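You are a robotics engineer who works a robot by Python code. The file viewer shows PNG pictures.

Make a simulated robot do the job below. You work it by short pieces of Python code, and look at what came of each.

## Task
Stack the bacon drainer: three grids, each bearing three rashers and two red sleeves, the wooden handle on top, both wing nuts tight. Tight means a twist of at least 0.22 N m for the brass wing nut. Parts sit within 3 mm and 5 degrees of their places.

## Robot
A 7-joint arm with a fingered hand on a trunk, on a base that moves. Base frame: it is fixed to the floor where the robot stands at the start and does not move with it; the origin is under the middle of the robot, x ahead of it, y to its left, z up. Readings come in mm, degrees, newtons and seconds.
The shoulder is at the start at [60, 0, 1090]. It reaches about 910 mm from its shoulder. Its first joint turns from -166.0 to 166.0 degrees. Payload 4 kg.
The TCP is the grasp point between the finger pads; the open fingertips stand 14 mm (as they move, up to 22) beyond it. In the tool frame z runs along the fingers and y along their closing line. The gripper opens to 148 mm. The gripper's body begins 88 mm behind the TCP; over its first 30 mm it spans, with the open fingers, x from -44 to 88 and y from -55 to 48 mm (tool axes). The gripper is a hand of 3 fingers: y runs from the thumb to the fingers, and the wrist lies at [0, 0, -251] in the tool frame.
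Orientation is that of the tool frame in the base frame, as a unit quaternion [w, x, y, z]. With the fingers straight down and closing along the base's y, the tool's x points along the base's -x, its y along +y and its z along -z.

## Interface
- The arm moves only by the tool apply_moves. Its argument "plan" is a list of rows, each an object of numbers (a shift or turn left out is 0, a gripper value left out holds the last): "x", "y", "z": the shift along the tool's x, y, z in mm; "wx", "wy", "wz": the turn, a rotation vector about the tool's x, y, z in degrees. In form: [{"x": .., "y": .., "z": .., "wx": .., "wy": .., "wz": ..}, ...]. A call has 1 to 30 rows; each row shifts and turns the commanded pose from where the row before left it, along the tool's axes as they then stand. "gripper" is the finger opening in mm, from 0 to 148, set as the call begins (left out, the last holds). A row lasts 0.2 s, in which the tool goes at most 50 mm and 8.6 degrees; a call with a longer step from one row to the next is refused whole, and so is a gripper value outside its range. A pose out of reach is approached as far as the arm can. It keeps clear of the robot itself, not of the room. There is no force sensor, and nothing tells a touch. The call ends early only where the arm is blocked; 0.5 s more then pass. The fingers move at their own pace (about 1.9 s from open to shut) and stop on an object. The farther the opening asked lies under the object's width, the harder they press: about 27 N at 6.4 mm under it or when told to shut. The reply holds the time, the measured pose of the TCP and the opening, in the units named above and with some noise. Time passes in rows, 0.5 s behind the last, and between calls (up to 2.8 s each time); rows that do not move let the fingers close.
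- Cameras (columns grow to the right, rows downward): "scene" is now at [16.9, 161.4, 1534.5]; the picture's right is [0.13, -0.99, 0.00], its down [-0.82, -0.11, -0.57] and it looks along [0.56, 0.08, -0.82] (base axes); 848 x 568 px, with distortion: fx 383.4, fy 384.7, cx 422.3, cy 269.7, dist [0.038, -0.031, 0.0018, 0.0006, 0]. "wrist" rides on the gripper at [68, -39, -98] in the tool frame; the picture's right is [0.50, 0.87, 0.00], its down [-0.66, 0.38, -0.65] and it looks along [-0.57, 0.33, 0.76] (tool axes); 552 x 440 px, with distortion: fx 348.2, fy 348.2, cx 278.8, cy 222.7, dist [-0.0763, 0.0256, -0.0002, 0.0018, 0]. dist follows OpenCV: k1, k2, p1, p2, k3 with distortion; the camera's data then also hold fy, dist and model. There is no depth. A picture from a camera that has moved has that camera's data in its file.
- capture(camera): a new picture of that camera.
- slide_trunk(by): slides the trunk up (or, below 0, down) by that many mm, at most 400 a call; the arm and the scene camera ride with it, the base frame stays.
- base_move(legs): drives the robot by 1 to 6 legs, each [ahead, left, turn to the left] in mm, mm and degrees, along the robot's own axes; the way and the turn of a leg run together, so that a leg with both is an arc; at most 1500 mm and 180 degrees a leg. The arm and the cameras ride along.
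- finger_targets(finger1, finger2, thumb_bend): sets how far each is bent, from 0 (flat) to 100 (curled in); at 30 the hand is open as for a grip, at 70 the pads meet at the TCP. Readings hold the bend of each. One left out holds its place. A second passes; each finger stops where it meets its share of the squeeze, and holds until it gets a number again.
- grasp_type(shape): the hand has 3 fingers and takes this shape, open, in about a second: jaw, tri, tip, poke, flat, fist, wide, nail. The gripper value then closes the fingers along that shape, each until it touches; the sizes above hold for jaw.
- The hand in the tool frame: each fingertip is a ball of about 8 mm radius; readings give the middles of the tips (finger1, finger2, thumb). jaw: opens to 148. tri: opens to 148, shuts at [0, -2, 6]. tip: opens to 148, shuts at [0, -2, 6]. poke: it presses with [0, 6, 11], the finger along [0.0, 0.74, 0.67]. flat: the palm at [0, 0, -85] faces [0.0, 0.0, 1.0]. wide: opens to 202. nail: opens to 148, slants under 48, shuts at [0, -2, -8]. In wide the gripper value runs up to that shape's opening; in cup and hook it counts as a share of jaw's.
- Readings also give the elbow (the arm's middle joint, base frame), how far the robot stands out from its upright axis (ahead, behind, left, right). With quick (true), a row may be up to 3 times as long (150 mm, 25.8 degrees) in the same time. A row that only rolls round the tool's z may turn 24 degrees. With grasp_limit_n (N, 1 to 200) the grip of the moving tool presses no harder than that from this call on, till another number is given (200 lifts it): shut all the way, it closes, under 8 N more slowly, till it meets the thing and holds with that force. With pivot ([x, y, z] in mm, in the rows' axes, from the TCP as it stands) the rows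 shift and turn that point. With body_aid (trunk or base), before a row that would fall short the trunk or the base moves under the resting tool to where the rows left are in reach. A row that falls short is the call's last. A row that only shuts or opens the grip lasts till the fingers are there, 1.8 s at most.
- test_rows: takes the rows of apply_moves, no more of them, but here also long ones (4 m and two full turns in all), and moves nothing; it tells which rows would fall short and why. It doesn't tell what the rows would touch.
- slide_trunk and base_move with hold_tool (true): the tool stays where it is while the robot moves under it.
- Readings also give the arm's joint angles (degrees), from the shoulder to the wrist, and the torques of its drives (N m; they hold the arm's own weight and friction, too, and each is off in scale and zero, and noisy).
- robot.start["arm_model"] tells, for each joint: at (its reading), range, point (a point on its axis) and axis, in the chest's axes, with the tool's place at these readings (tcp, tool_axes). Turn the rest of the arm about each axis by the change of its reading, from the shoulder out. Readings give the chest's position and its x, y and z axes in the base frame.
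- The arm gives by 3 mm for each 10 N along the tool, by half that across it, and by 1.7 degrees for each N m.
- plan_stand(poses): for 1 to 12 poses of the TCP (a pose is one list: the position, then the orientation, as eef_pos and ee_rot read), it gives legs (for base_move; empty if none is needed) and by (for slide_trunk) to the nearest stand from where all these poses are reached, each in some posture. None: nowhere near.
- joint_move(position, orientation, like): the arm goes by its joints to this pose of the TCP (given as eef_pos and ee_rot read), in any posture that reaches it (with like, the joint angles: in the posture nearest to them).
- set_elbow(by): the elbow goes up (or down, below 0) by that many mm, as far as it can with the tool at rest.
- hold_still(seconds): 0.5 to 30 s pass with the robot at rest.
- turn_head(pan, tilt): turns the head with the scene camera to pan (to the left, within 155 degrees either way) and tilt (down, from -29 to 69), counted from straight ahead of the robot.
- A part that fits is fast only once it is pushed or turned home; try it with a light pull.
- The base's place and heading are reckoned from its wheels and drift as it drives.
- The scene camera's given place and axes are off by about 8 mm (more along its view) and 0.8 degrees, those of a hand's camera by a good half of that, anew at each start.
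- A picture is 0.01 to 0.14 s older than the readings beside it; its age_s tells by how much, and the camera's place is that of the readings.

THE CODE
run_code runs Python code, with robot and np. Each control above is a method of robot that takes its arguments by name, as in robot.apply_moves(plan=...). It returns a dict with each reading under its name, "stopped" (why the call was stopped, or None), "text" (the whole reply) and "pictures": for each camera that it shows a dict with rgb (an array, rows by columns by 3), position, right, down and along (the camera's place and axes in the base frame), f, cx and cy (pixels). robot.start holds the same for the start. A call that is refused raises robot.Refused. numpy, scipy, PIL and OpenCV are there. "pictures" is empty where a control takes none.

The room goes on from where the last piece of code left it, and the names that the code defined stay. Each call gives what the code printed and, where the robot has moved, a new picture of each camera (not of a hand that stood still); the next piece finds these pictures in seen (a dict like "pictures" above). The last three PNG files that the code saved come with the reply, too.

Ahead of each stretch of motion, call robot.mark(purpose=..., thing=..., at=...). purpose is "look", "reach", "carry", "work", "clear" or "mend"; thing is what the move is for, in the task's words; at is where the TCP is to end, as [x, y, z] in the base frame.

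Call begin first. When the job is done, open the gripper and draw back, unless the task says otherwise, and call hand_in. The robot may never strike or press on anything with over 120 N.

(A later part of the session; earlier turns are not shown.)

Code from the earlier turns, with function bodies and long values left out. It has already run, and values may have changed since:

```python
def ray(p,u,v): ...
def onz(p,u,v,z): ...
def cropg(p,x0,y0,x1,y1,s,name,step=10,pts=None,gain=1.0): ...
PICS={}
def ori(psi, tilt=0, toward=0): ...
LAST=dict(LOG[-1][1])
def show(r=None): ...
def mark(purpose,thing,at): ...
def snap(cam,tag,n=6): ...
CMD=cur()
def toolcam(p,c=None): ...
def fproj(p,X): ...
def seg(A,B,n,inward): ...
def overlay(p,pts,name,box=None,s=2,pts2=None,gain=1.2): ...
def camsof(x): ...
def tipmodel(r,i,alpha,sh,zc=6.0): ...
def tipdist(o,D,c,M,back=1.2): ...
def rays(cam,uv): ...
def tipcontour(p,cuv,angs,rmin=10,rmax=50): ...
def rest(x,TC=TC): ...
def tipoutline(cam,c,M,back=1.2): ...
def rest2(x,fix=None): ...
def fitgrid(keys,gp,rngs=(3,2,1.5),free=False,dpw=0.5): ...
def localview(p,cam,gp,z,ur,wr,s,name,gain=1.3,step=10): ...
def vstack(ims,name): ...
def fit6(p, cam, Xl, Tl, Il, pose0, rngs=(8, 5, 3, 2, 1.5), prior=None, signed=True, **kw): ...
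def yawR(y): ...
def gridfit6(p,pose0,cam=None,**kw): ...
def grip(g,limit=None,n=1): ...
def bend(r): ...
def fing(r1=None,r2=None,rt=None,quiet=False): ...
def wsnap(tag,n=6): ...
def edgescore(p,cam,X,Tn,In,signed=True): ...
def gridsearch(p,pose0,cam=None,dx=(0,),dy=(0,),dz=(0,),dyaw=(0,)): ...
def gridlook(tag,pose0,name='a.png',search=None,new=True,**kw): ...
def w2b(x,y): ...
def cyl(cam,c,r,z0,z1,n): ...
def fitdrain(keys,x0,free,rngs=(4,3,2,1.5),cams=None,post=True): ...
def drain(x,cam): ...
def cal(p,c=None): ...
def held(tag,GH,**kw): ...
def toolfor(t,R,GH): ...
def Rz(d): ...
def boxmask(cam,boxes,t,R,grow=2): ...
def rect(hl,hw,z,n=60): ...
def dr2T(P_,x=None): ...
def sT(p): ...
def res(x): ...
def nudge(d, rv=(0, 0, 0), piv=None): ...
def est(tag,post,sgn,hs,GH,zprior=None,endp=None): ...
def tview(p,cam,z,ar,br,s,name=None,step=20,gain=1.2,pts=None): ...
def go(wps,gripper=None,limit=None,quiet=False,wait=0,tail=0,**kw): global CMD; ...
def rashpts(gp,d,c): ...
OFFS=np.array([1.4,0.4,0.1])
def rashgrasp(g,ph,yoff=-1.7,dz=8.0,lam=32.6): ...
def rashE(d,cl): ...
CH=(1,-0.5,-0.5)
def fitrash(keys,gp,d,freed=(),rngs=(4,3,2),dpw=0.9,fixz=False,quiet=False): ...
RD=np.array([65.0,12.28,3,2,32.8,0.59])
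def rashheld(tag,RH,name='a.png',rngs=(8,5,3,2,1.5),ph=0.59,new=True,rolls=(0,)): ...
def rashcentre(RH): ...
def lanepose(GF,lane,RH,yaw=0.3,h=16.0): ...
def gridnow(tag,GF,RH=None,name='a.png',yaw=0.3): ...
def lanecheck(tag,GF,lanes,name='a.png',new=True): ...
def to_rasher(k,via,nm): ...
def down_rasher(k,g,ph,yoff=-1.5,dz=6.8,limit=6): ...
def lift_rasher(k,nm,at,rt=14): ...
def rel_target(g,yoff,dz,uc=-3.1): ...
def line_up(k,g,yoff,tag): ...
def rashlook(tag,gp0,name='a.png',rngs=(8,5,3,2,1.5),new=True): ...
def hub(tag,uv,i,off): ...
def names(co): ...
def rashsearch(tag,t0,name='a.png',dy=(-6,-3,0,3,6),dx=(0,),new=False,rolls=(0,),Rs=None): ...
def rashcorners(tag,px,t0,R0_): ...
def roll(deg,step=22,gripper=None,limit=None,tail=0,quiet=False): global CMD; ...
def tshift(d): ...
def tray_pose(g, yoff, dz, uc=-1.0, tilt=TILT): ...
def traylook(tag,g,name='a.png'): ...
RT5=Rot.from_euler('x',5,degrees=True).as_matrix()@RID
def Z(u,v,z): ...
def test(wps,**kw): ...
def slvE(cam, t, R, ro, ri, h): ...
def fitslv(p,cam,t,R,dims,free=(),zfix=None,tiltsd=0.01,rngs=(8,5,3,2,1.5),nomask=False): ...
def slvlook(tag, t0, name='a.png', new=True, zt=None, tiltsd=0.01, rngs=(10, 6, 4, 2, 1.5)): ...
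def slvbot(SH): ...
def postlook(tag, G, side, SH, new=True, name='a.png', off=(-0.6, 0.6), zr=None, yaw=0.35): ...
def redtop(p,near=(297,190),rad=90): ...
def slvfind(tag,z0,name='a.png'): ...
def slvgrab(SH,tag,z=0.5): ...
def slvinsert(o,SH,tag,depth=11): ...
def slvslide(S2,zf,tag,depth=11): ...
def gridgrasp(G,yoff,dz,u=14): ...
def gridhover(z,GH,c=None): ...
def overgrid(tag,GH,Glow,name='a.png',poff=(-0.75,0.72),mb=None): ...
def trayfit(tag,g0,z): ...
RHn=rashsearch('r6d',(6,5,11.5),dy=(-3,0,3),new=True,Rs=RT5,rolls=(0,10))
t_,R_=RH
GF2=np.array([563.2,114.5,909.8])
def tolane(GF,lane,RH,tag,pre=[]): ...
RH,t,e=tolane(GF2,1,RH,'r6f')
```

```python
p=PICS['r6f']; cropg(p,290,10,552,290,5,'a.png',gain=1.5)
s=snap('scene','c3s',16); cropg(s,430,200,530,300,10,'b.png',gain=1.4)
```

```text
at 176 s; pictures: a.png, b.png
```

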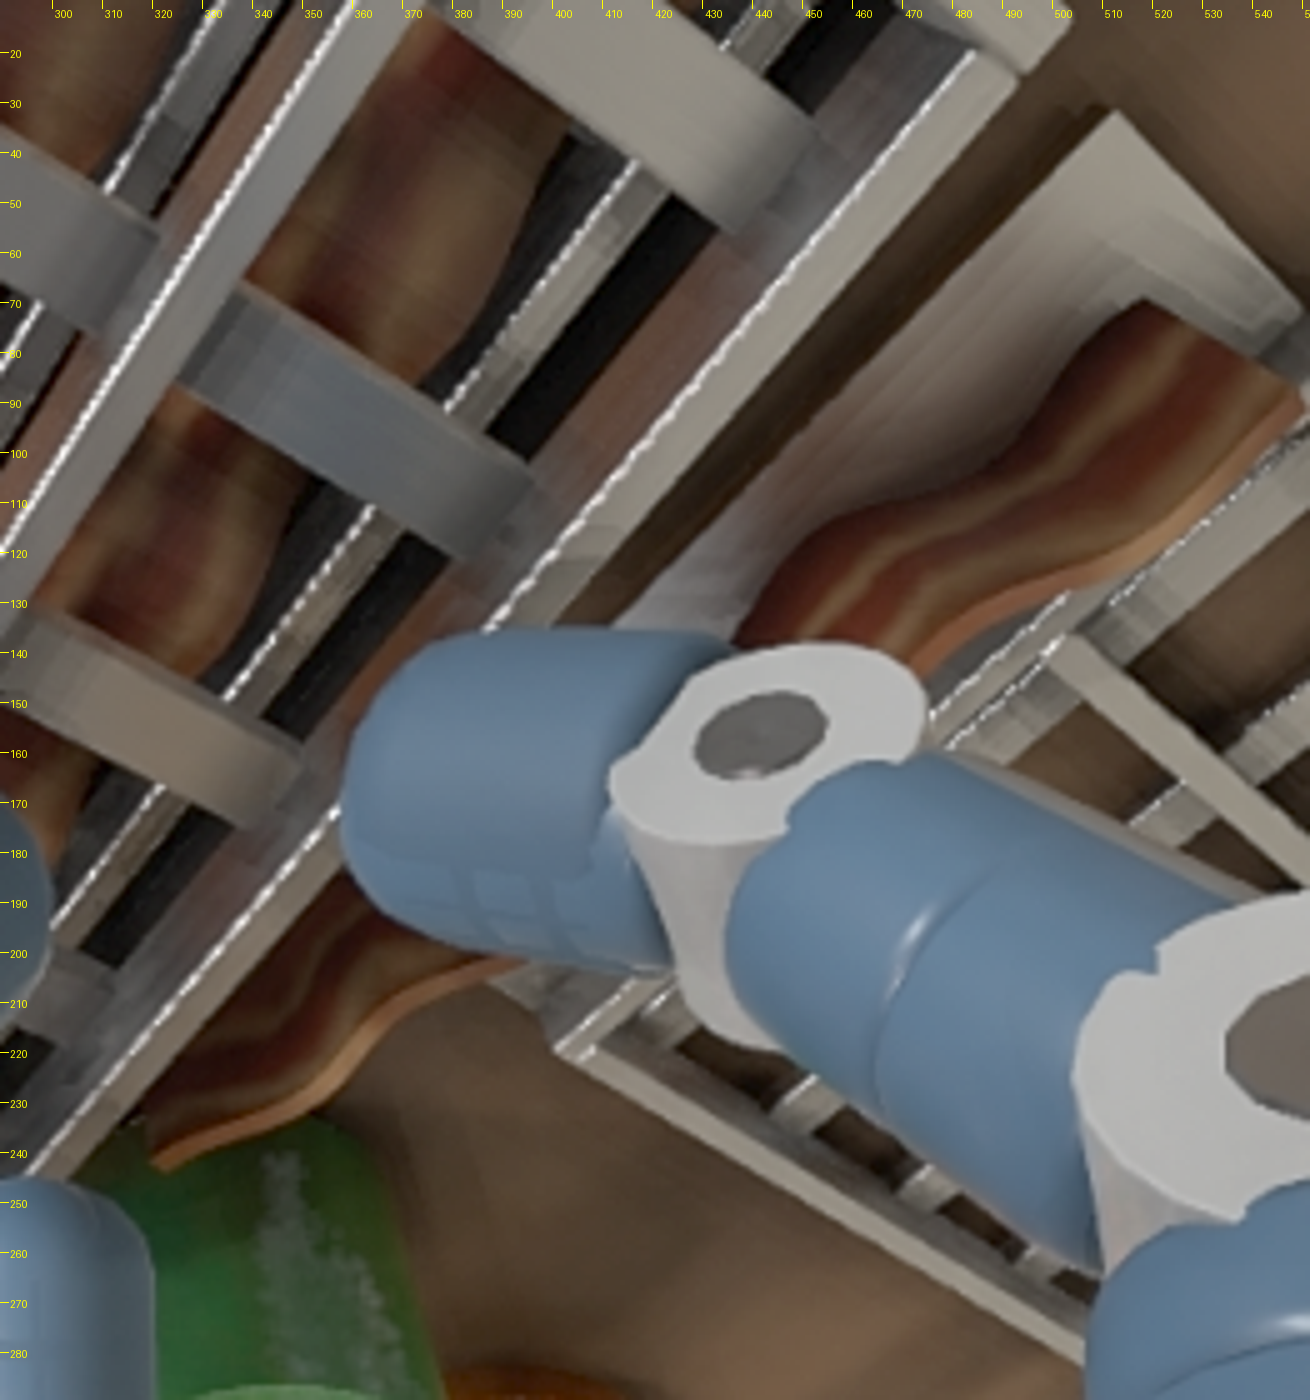

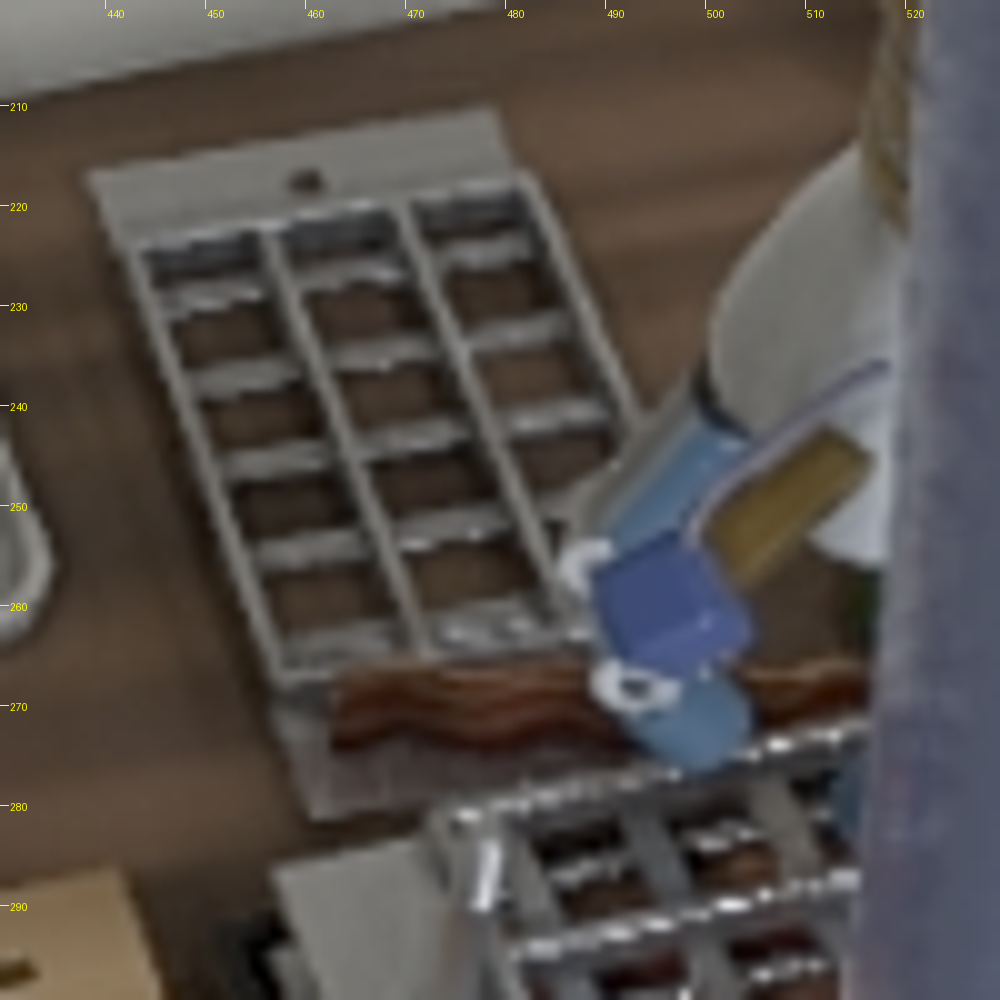

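```python
p=PICS['r6f']; cam=cal(p); scn=sT(PICS['c3s'])
for z in(863,871,879,887): print(z,onz(cam,518,69.5,z),onz(cam,550,88,z),onz(cam,320.5,242,z),'| scene',onz(scn,462.6,274.6,z),onz(scn,463.5,267,z))
print(onz(cam,512.5,32,863),onz(scn,460.6,281.5,863), onz(cam,500,139,871),onz(cam,401,219.5,871))
```

```text
863 [493.64 224.92 863.  ] [490.63 246.93 863.  ] [637.54 208.26 863.  ] | scene [493.55 221.25 863.  ] [502.53 240.99 863.  ]
871 [494.37 219.08 871.  ] [491.5  240.06 871.  ] [631.55 203.21 871.  ] | scene [490.92 215.66 871.  ] [499.79 235.17 871.  ]
879 [495.1  213.24 879.  ] [492.37 233.2  879.  ] [625.57 198.15 879.  ] | scene [488.28 210.07 879.  ] [497.05 229.35 879.  ]
887 [495.83 207.41 887.  ] [493.24 226.34 887.  ] [619.58 193.09 887.  ] | scene [485.65 204.48 887.  ] [494.31 223.53 887.  ]
[484.45 208.19 863.  ] [483.14 204.53 863.  ] [521.96 242.02 871.  ] [590.35 235.29 871.  ]
at 176 s; pictures: none, as the robot has not moved
```

```python
tc=toolcam(PICS['r7a'])
def onx(c,u,v,x):
    o_,d_=ray(c,u,v); return o_+d_*(x-o_[0])/d_[0]
for nm,u,v in[('r26.8 dist',200,177),('r26.8 knuckle',71,212),('r13 dist',241,192),('r13 knuckle',134,227),('r13 knuckle edge',81,232),('r35 dist',175,166),('r35 knuckle',48,211)]: print(nm,onx(tc,u,v,10))
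# pose of the standing rasher
p=PICS['r6f']; cam=cal(p); E=rashE(RD,None)
ax=np.array([126.4,-33.2,0]); ax/=np.linalg.norm(ax); nz=np.array([ax[1],-ax[0],0])
for sgn in(1,-1):
    Rr=np.c_[sgn*ax,np.cross(nz,sgn*ax),nz]; t0=np.array([556.4,209.7,875.])+nz*0.5
    t1,R1,info=fit6(p,cam,E[:,:3],E[:,3:6],E[:,6:],(t0,Rr),rngs=(4,3,2,1.5),prior=np.array([2,2,1,2,1,2]),chan=CH,minc=3)
    print(t1,R1[:,0],R1[:,2],info)
    overlay(p,fproj(cam,E[:,:3]@Rr.T+t0),'a.png' if sgn==1 else 'b.png',(290,10,552,290),4,pts2=fproj(cam,E[:,:3]@R1.T+t1),gain=1.5)
G3=gridsearch(p,(np.array([541.5,311.4,863.]),yawR(2.8)),dx=(-3,0,3),dy=np.arange(-4,4.1,1),dz=(-1,0,1)); G3=gridfit6(p,G3,rngs=(4,3,2),prior=np.array([3,3,1,.2,.2,2])); print(G3)
```

```text
r26.8 dist [ 10.   -35.93 -17.96]
r26.8 knuckle [ 10.   -55.29 -43.24]
r13 dist [ 10.   -24.99 -16.59]
r13 knuckle [ 10.   -44.8  -41.18]
r13 knuckle edge [ 10.   -52.18 -46.62]
r35 dist [ 10.   -42.29 -18.04]
r35 knuckle [ 10.   -58.36 -44.86]
[555.83 208.23 877.46] [ 0.97 -0.26  0.03] [-0.26 -0.97  0.04] {'med': 0.1979368118320622, 'n': 33, 'sd': array([0.28, 0.35, 0.35, 2.19, 0.48, 0.66])}
[555.42 209.69 874.75] [-0.96  0.27 -0.01] [-0.27 -0.96  0.  ] {'med': 0.1440852863214983, 'n': 24, 'sd': array([0.33, 0.93, 0.88, 1.93, 0.51, 0.75])}
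(array([541.68, 309.52, 861.97]), array([[ 0.04, -1.  ,  0.  ],
       [ 1.  ,  0.04,  0.  ],
       [-0.  ,  0.  ,  1.  ]]), {'med': 0.1557332988466745, 'n': 81, 'sd': array([0.12, 0.22, 0.32, 0.2 , 0.16, 0.1 ])})
at 176 s; pictures: a.png, b.png
```

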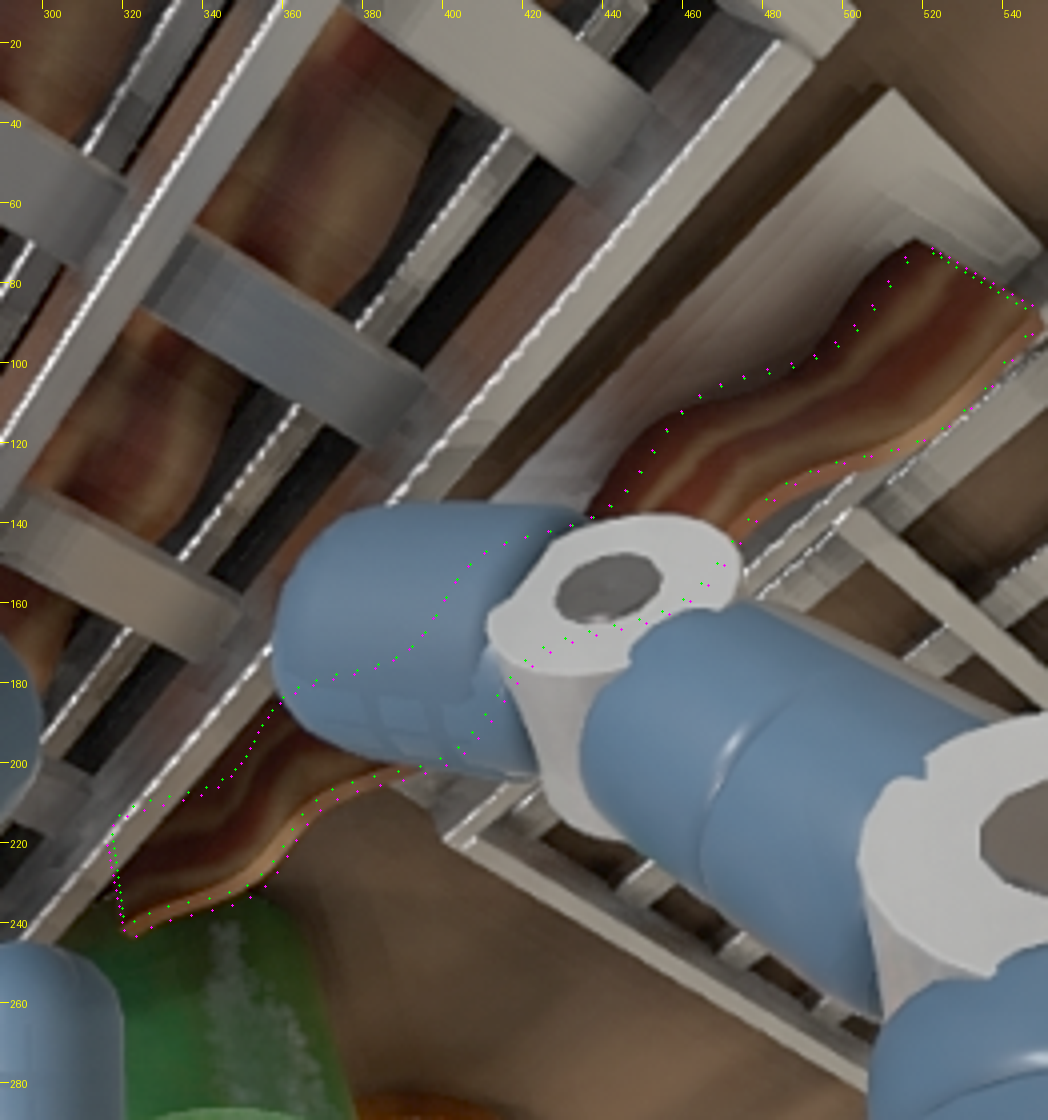

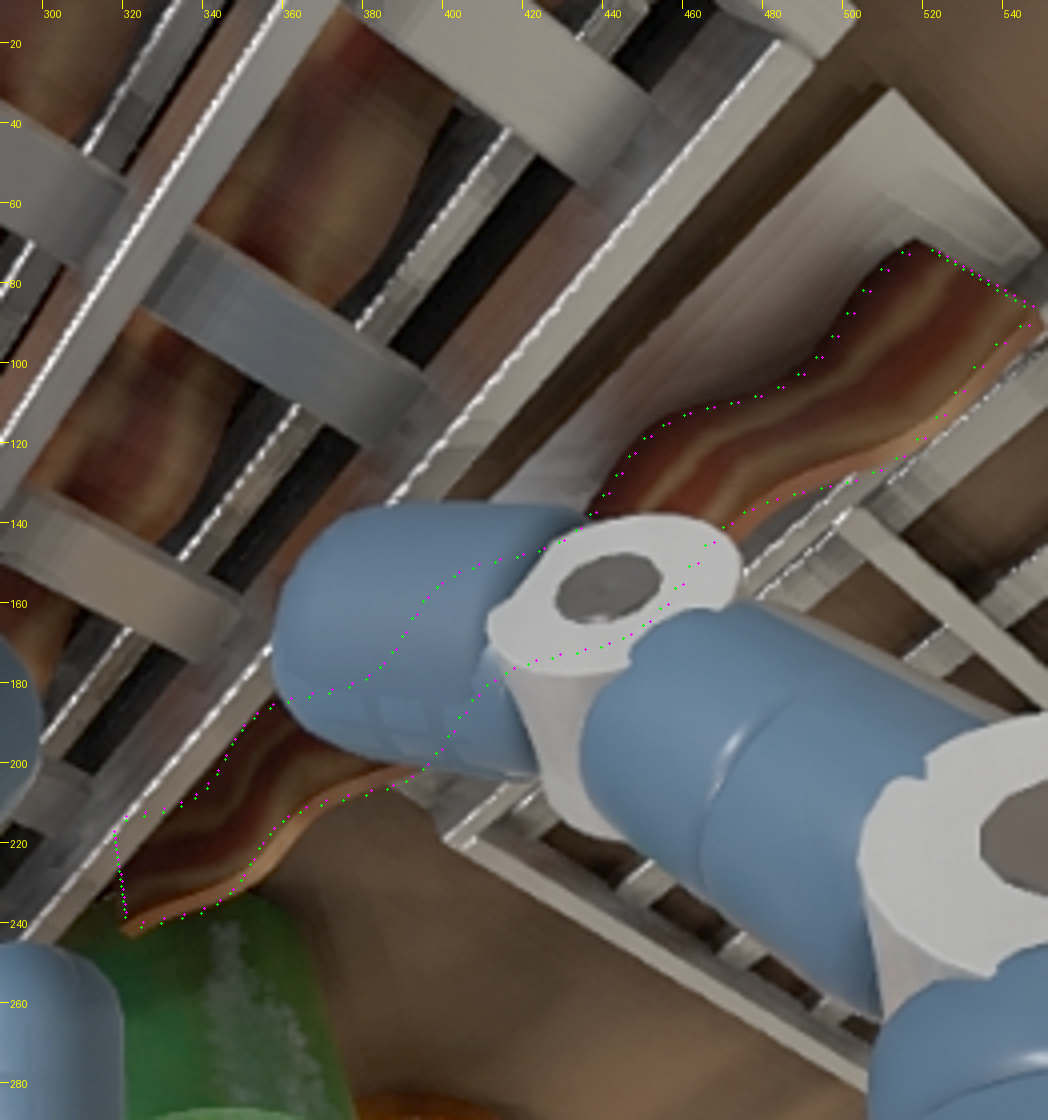

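```python
axs=np.array([np.cos(np.radians(-14.9)),np.sin(np.radians(-14.9)),0]); nb=np.array([-axs[1],axs[0],0])
Cm=np.array([557,213.2,875.])
tR=ori(104.9,10,194.9); tg=Cm-8*axs+4*nb+[0,0,12.5]-OFFS; print(tg,tR[:,1],tR[:,2])
mark('mend','rasher',tg)
wps=[(np.array([556,205,950.]),ori(100,6,190),25),(tg+[0,2,28],tR,14)]
go(wps,gripper=32,limit=10,tail=1)
p=wsnap('r6g'); p['tp']=(CMD[0]+OFFS,p['tp'][1]); cam=cal(p)
Bx=np.vstack([seg(Cm+su*65*axs+sv*4*nb+[0,0,z],Cm-su*65*axs+sv*4*nb+[0,0,z],60,(0,0,1))[:,:3] for su in(1,) for sv,z in((-1,12),(1,12),(-1,-12))])
overlay(p,fproj(cam,Bx),'a.png',(100,0,552,360),3,gain=1.4)
```

```text
[548.9  218.72 887.4 ] [ 0.25  0.95 -0.17] [-0.04 -0.17 -0.98]
t 177.7 T [547.61 220.92 914.5 ] psi 104.94 zax [-0.0429, -0.1708, -0.9844] gap 31.2 stop None
   q [5.5, 37.5, -17.4, 93.4, 10.7, 61.1, -12.0] tq [0.56, -17.86, -1.18, -5.54, 0.04, 0.08, -0.07] elbow [ 435.23   20.22 1338.4 ] tips [[21.4, 12.2, 5.5], [-21.3, 12.2, 5.7], [0.1, -23.3, 6.2]]
   rows 8 camTCP [549.85 222.35 913.54] err [ 0.95  1.63 -1.86] rot err [-0.06 -0.16  0.03]
at 178 s; pictures: scene, wrist, a.png
```

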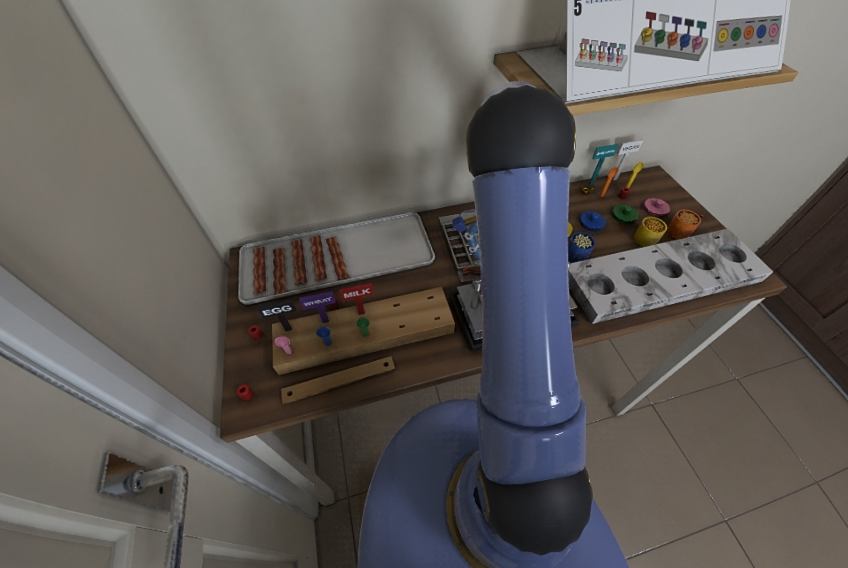

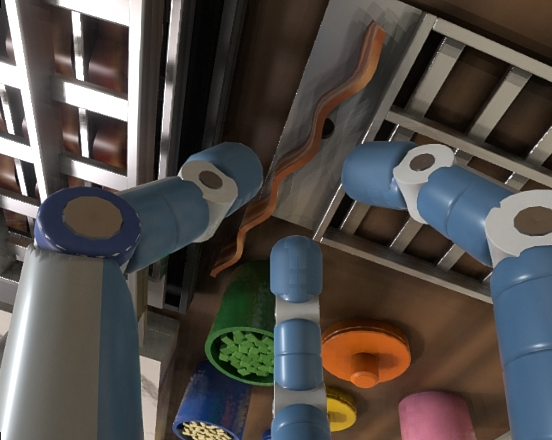

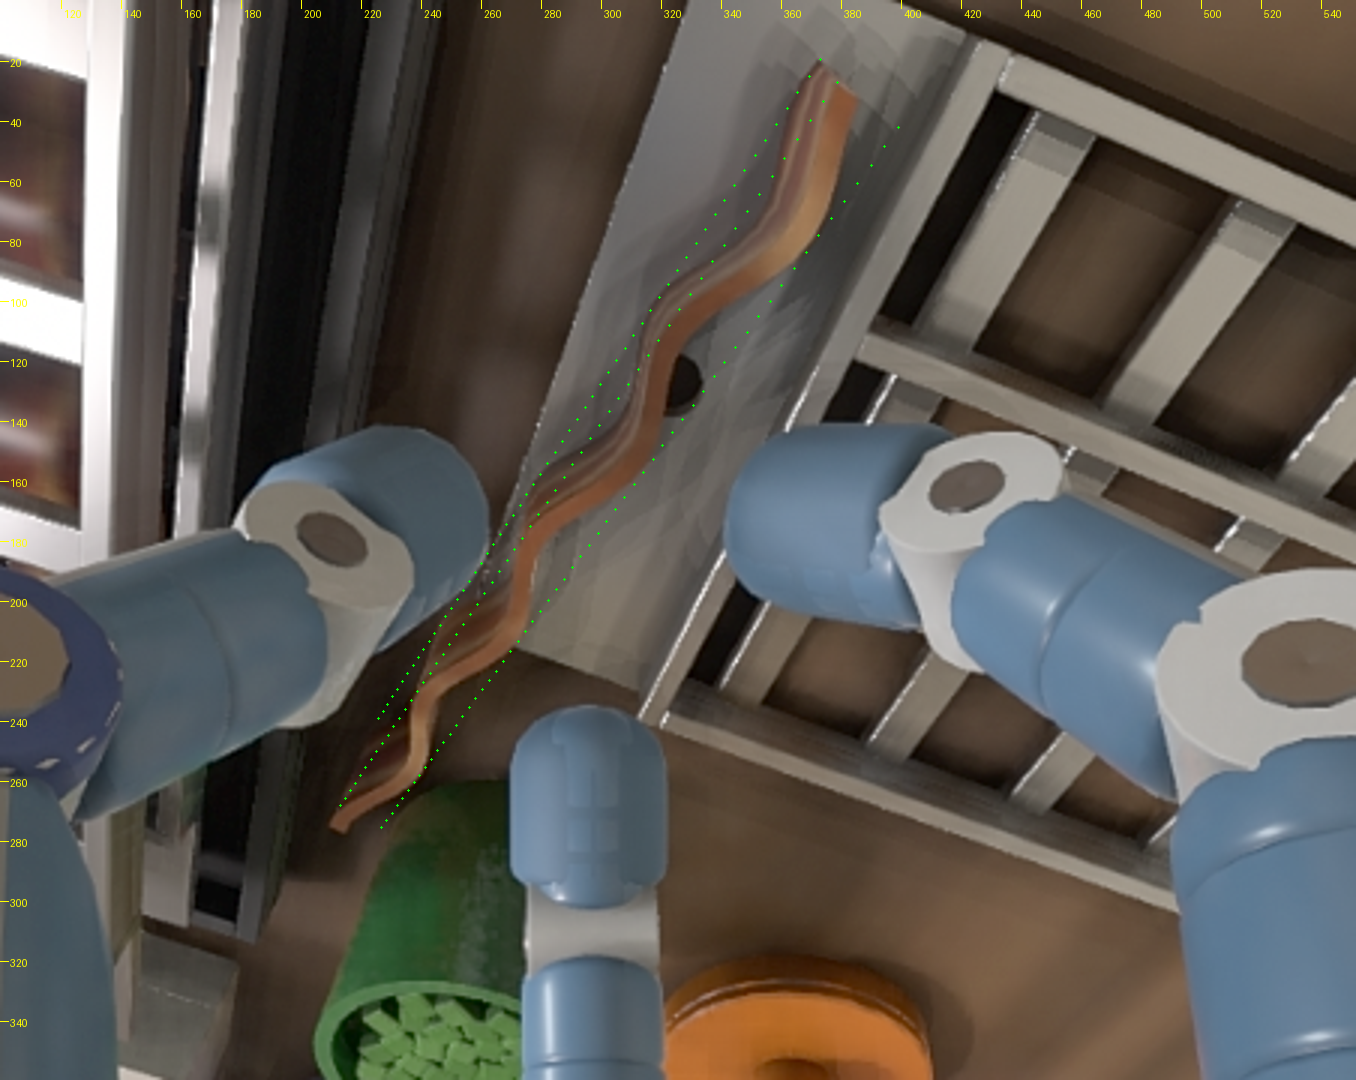

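```python
go([(tg+[0,0,16],tR,7),(tg+[0,-0.3,-0.8],tR,5)],blend=8,tail=1)
fing(18,18,9)
p=wsnap('r6h'); cropg(p,140,0,480,340,3,'a.png',gain=1.4)
```

```text
t 179.1 T [547.25 218.21 888.  ] psi 104.94 zax [-0.0449, -0.1674, -0.9849] gap 30.7 stop None
   q [6.1, 39.8, -16.7, 95.1, 11.5, 57.1, -12.7] tq [0.83, -17.66, -1.04, -5.24, 0.05, -0.07, -0.06] elbow [ 438.58   29.35 1327.7 ] tips [[20.9, 11.5, 5.8], [-21.3, 12.2, 5.7], [0.1, -23.3, 6.2]]
   rows 7 camTCP [548.96 218.49 885.9 ] err [ 0.06  0.07 -0.7 ] rot err [-0.03  0.04  0.1 ]
t 180.4 T [547.47 218.25 887.8 ] psi 104.94 zax [-0.0466, -0.1683, -0.9846] gap 11.7 stop None
   q [6.1, 39.8, -16.7, 95.1, 11.5, 57.1, -12.6] tq [0.33, -17.92, -1.25, -5.7, 0.01, 0.06, -0.03] elbow [ 438.58   29.35 1327.7 ] tips [[16.0, 10.7, 6.7], [-15.9, 11.3, 5.2], [-0.6, -10.0, 6.6]]
   bend [64.0, 64.0, 70.0] camTCP [549.28 218.45 885.66] err [ 0.39  0.03 -0.94] rot err [-0.05 -0.01  0.07]
at 180 s; pictures: scene, wrist, a.png
```

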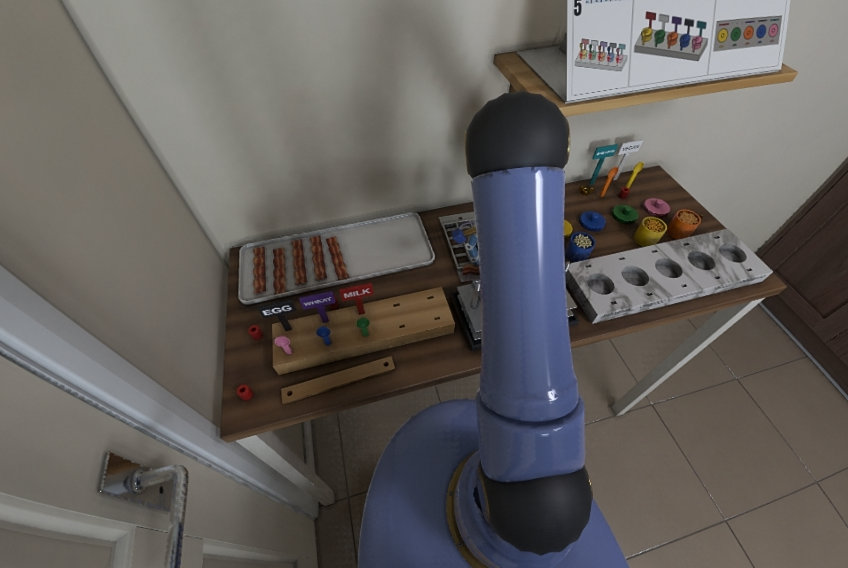

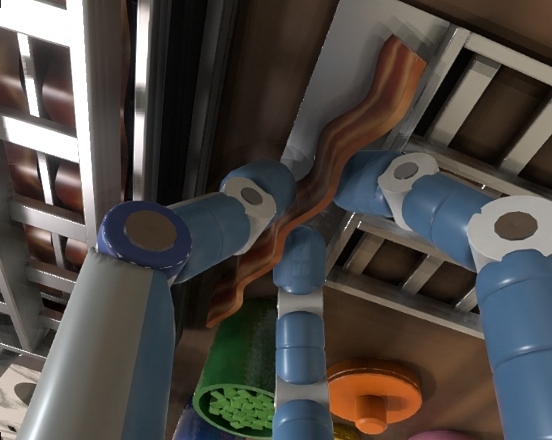

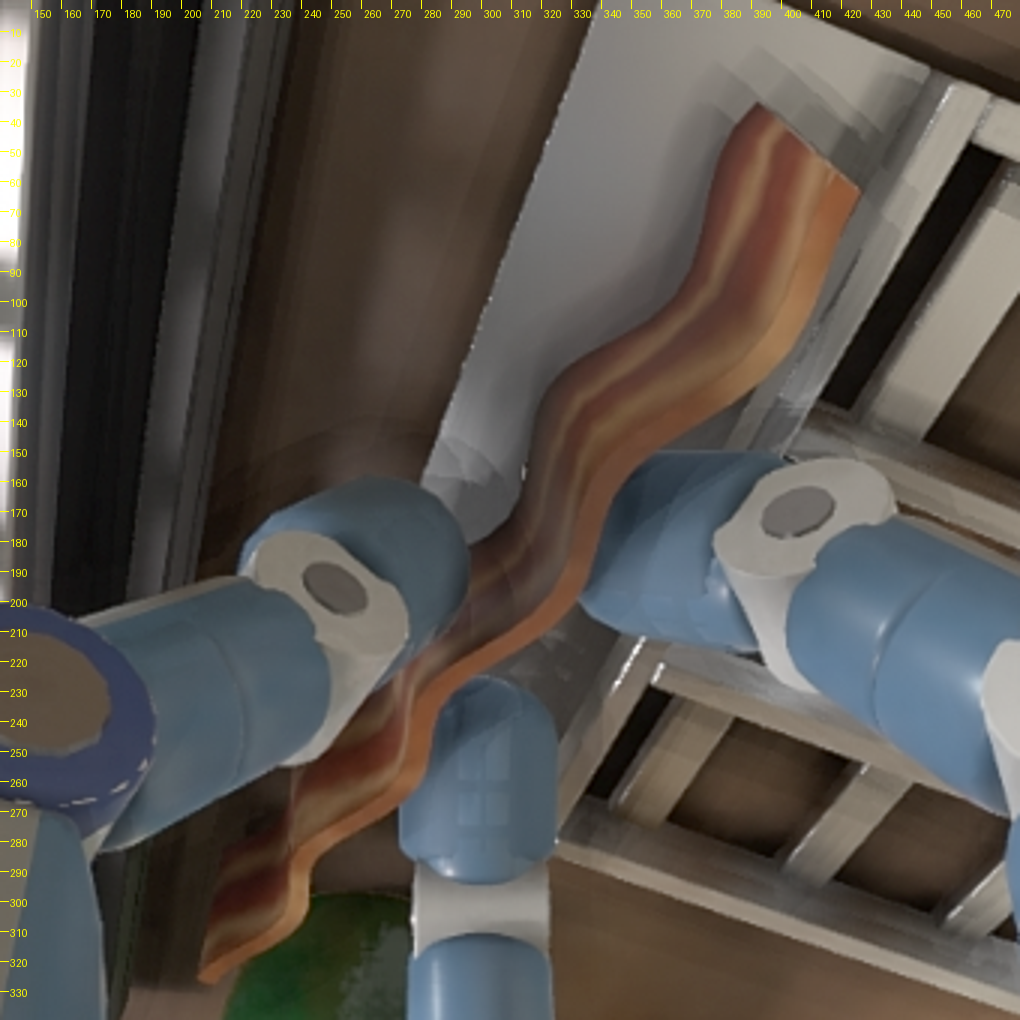

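```python
G3=(np.array([541.7,310.5,862.5]),yawR(2.7))
tR=ori(92.7,27,182.7); piv=G3[0]+G3[1]@np.array([-39,5,8.]); tg=piv-tR@np.array([0,5,25.])-OFFS; print(tg)
wps=[(CMD[0]+[0,2,22],CMD[1],10),(tg+[0,-3,14],tR,20),(tg+[0,0,8],tR,8)]
test(wps); go(wps,tail=1)
p=wsnap('r6i'); cropg(p,140,0,480,340,3,'a.png',gain=1.4)
```

```text
[533.79 278.27 894.95]
8 every row is in reach
t 182.5 T [533.69 277.23 903.7 ] psi 92.71 zax [-0.0211, -0.4576, -0.8889] gap 11.7 stop None
   q [6.2, 60.5, -14.0, 54.7, 5.8, 92.3, -14.9] tq [0.32, -22.67, -1.21, -6.01, -0.07, 0.27, -0.01] elbow [ 447.15   97.32 1224.5 ] tips [[17.8, 9.3, 6.1], [-16.1, 9.9, 5.7], [-0.7, -10.0, 6.0]]
   rows 9 camTCP [533.92 276.3  902.38] err [ 0.13 -1.96 -0.56] rot err [-0.15 -0.05  0.12]
at 183 s; pictures: scene, wrist, a.png
```

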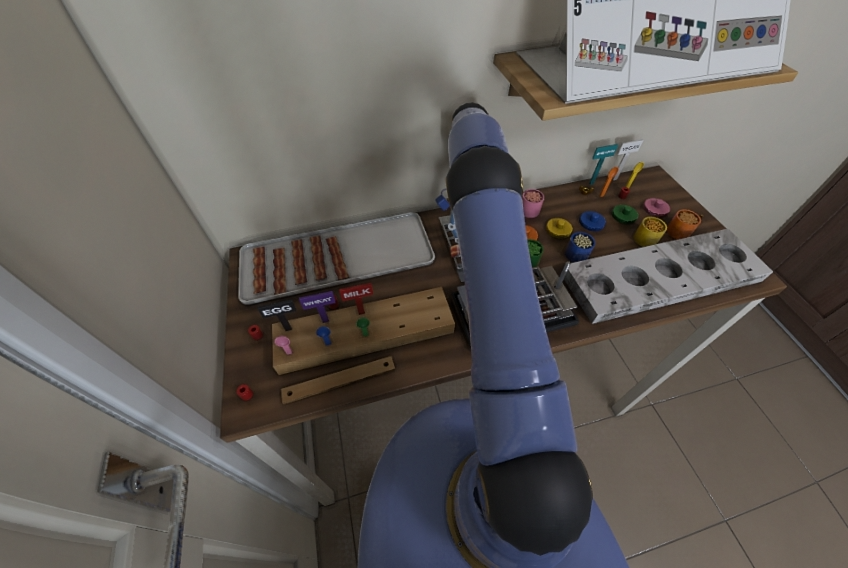

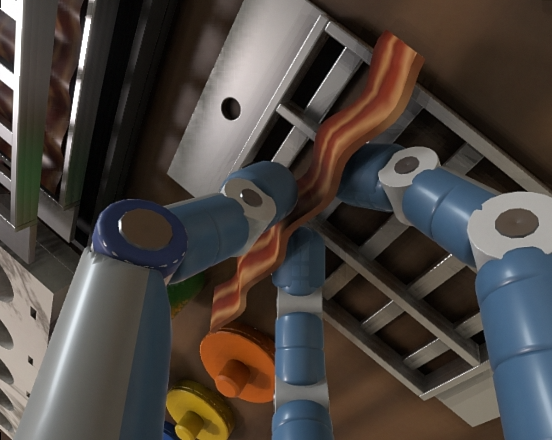

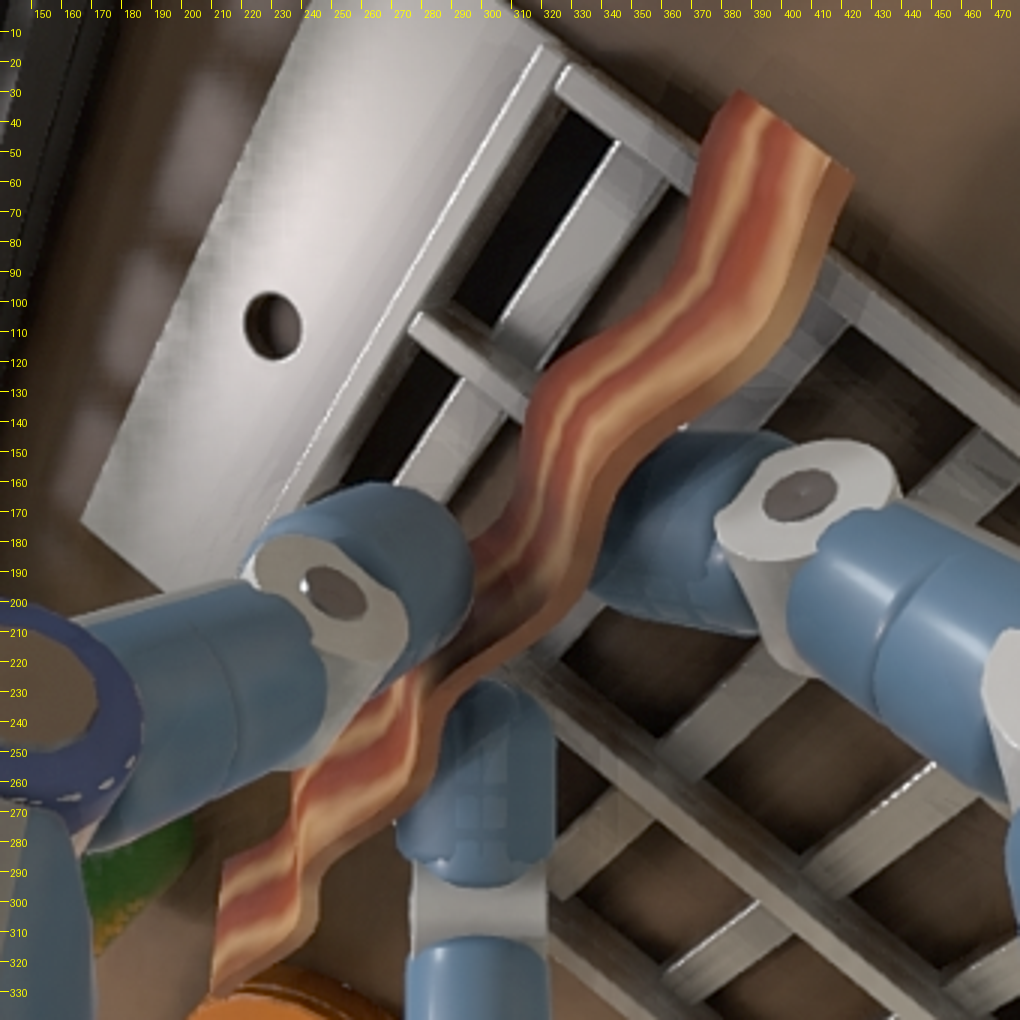

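```python
Rr=np.c_[[-1,0,0],[0,0,-1],[0,-1,0]].astype(float); print(np.linalg.det(Rr))
r_=rashcorners('r6i',np.array([(415.5,51.5),(385.5,29.5),(209.5,329),(213.5,286)]),np.array([-8,-3,11.]),Rr); print(r_)
p=PICS['r6i']; tp,Rt=p['tp']
Gn=gridsearch(p,G3,dx=(-3,0,3),dy=np.arange(-4,4.1,1),dz=(-1.5,0,1.5)); Gn=gridfit6(p,Gn,rngs=(4,3,2),prior=np.array([3,3,2,.2,.2,2])); print(Gn[0],Gn[2])
for su in(-1,1):
    for c_ in([su*65,-12,-8],[su*65,12,-8],[su*65,-12,0]): print(Gn[1].T@(tp+Rt@(r_[0]+r_[1]@c_)-Gn[0]))
print([Gn[1].T@(tp+Rt@np.array(tip)-Gn[0]) for tip in LAST['fingertips']])
```

```text
1.0
res [ 0.1 -0.  -0.1  0.1 -0.1  0.1  0.2 -0.2]
(array([-8.4 , -3.23, 10.44]), array([[-1.  ,  0.03, -0.02],
       [ 0.02,  0.05, -1.  ],
       [-0.03, -1.  , -0.05]]))
[540.07 309.45 861.85] {'med': 0.1357865900185978, 'n': 156, 'sd': array([0.04, 0.07, 0.08, 0.07, 0.09, 0.05])}
[-41.81  61.    16.87]
[-29.86  61.83  37.66]
[-48.74  60.9   20.86]
[-38.21 -68.91  19.96]
[-26.26 -68.09  40.76]
[-45.15 -69.01  23.95]
[array([-27.78,  22.53,  30.88]), array([-27.14, -11.37,  31.02]), array([-44.93,   4.08,  39.84])]
at 183 s; pictures: none, as the robot has not moved
```

```python
go([(*nudge((0,0,-8.8)),5)],blend=8,quiet=True)
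c0=CMD
R15=ori(92.7,15,182.7); p1=c0[0]+c0[1]@[0,17,6]+[0.7,15,1.0]-R15@[0,17,6]
g=np.r_[(G3[0]+G3[1]@[-28,-3,16])[:3],92.7]
tg,tR=rel_target(g,-4.8,22,uc=3); print(c0[0],p1,tg)
go([(p1,R15,6),(p1+[0,2,12],ori(92.7,6,182.7),10),(tg+[0,0,2],tR,10)],gripper=54,wait=2,tail=1,blend=12,w=5)
p=wsnap('r6j'); RHn=rashsearch('r6j',(3,-4.8,24),dy=(-9,-6,-3,0,3,6,9),dx=(-3,3))
```

```text
[533.79 278.27 894.15] [534.38 290.82 892.28] [545.2  286.64 900.4 ]
t 186.9 T [544.51 286.3  903.1 ] psi 92.76 zax [0.0051, -0.0037, -1.0] gap 54.1 stop None
   q [5.9, 40.4, -14.2, 88.8, 11.1, 52.4, -21.3] tq [0.29, -18.22, -1.24, -6.52, -0.06, 0.05, 0.01] elbow [ 438.79   30.43 1323.2 ] tips [[31.0, 17.6, 6.4], [-29.9, 17.9, 6.3], [0.0, -34.8, 5.3]]
   rows 10 camTCP [545.59 286.39 901.63] err [ 0.39 -0.25 -0.77] rot err [-0.28 -0.33 -0.04]
rasher in tool [ 4.59 -5.72 23.04] axis [-1.0, 0.002, 0.002] roll 0.8 inl 48 {'med': 0.40424257523504936, 'n': 82, 'sd': array([0.36, 0.15, 0.53, 0.79, 0.42, 0.14])}
at 187 s; pictures: scene, wrist, a.png
```

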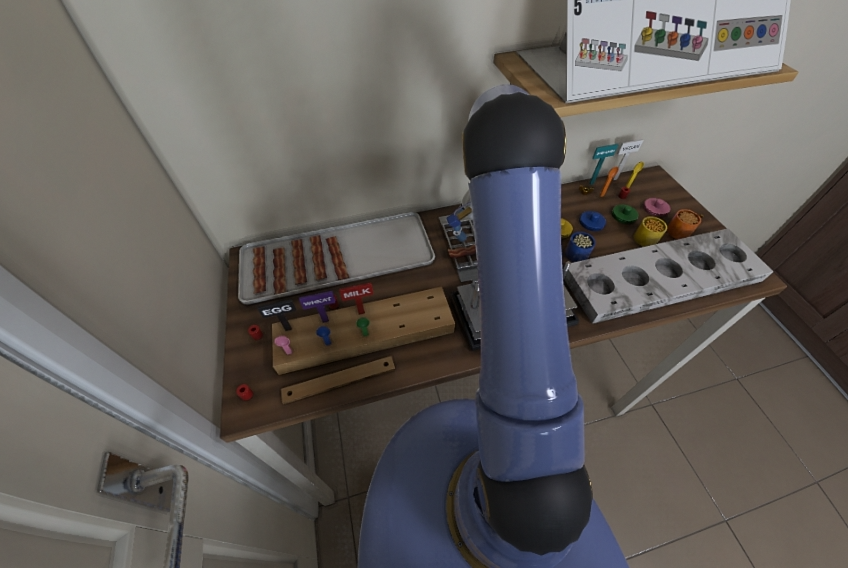

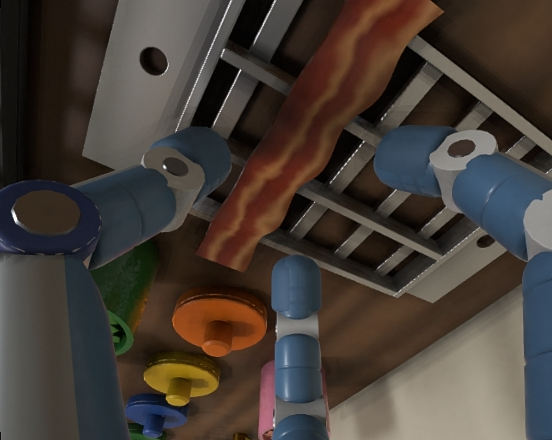

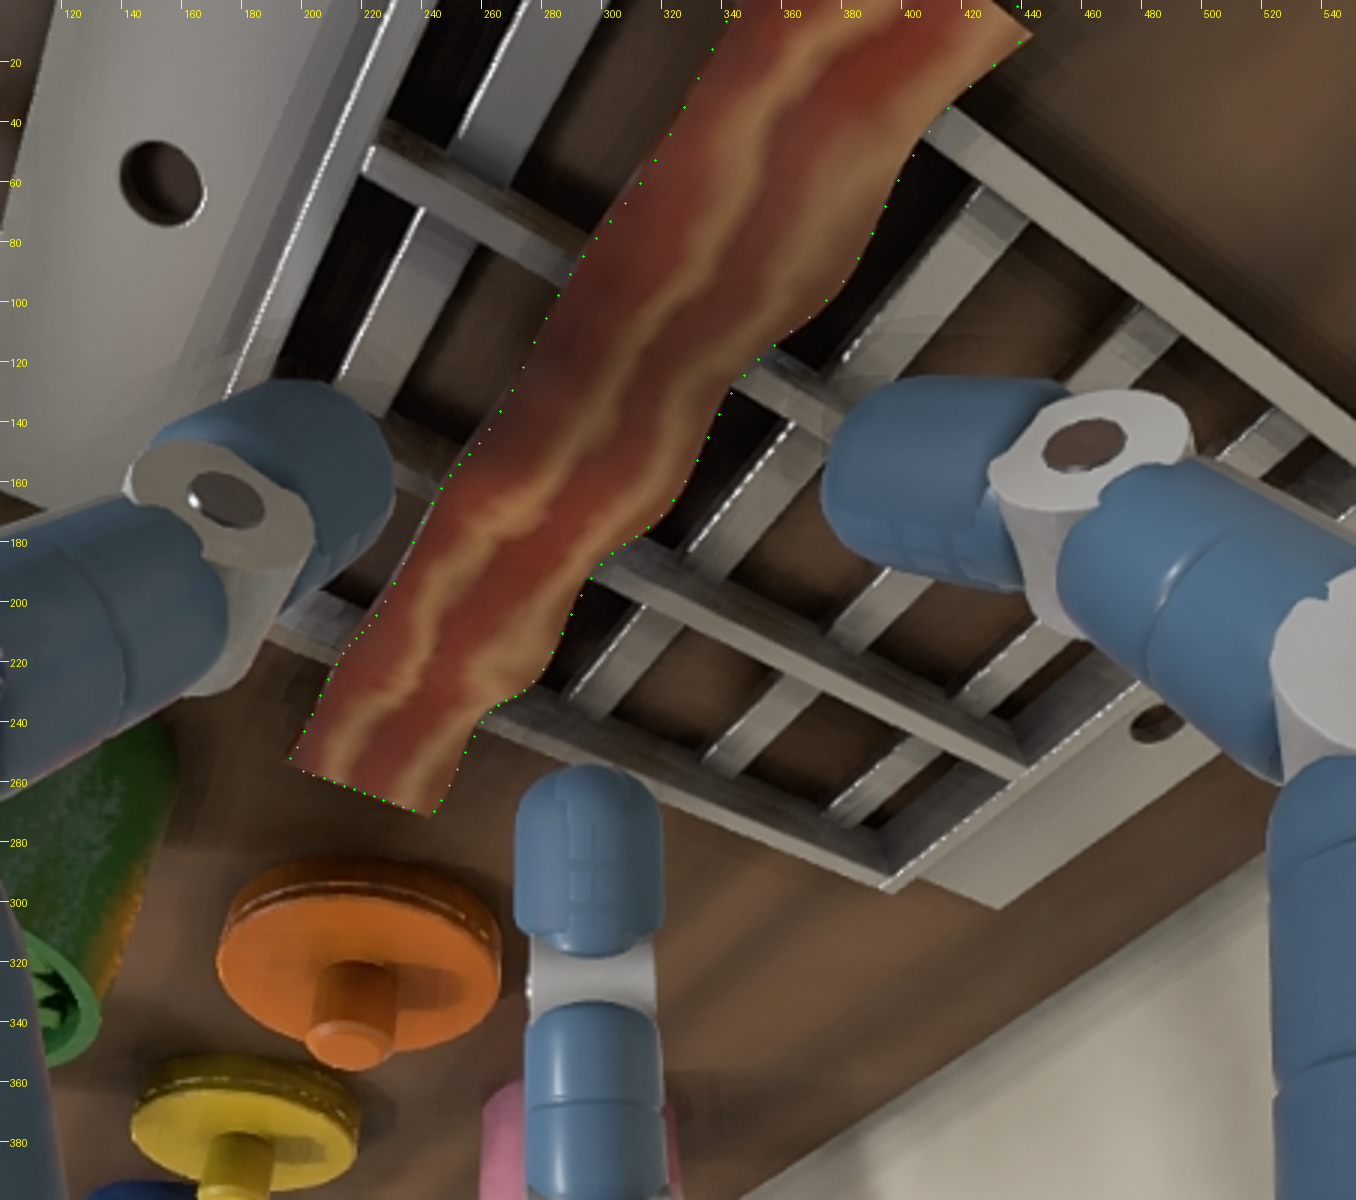

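```python
go([(*tshift((4.3,-0.8,6)),6),(*tshift((4.3,-0.8,17.6)),5)],blend=8,tail=1,quiet=True)
fing(None,None,9)
RHn=rashsearch('r6k',(0.3,0,5.4),dy=(-2,0,2),new=True)
```

```text
t 189.5 T [539.73 286.32 883.6 ] psi 92.76 zax [0.0063, -0.0053, -1.0] gap 34.7 stop None
   q [5.7, 41.9, -13.7, 89.6, 11.5, 50.1, -21.1] tq [0.47, -18.85, -1.14, -6.09, 0.01, -0.01, -0.03] elbow [ 434.18   36.12 1315.3 ] tips [[30.7, 18.3, 5.6], [-29.8, 19.0, 6.1], [0.7, -19.5, 8.7]]
   bend [55.0, 55.0, 66.0] camTCP [541.11 287.17 883.26] err [ 0.25  1.12 -1.54] rot err [-0.27 -0.27 -0.03]
rasher in tool [-0.89 -0.1   4.7 ] axis [-1.0, 0.0, 0.011] roll 1.3 inl 56 {'med': 0.2381333688242152, 'n': 78, 'sd': array([0.04, 0.1 , 0.31, 0.61, 0.28, 0.13])}
at 189 s; pictures: scene, wrist, a.png
```

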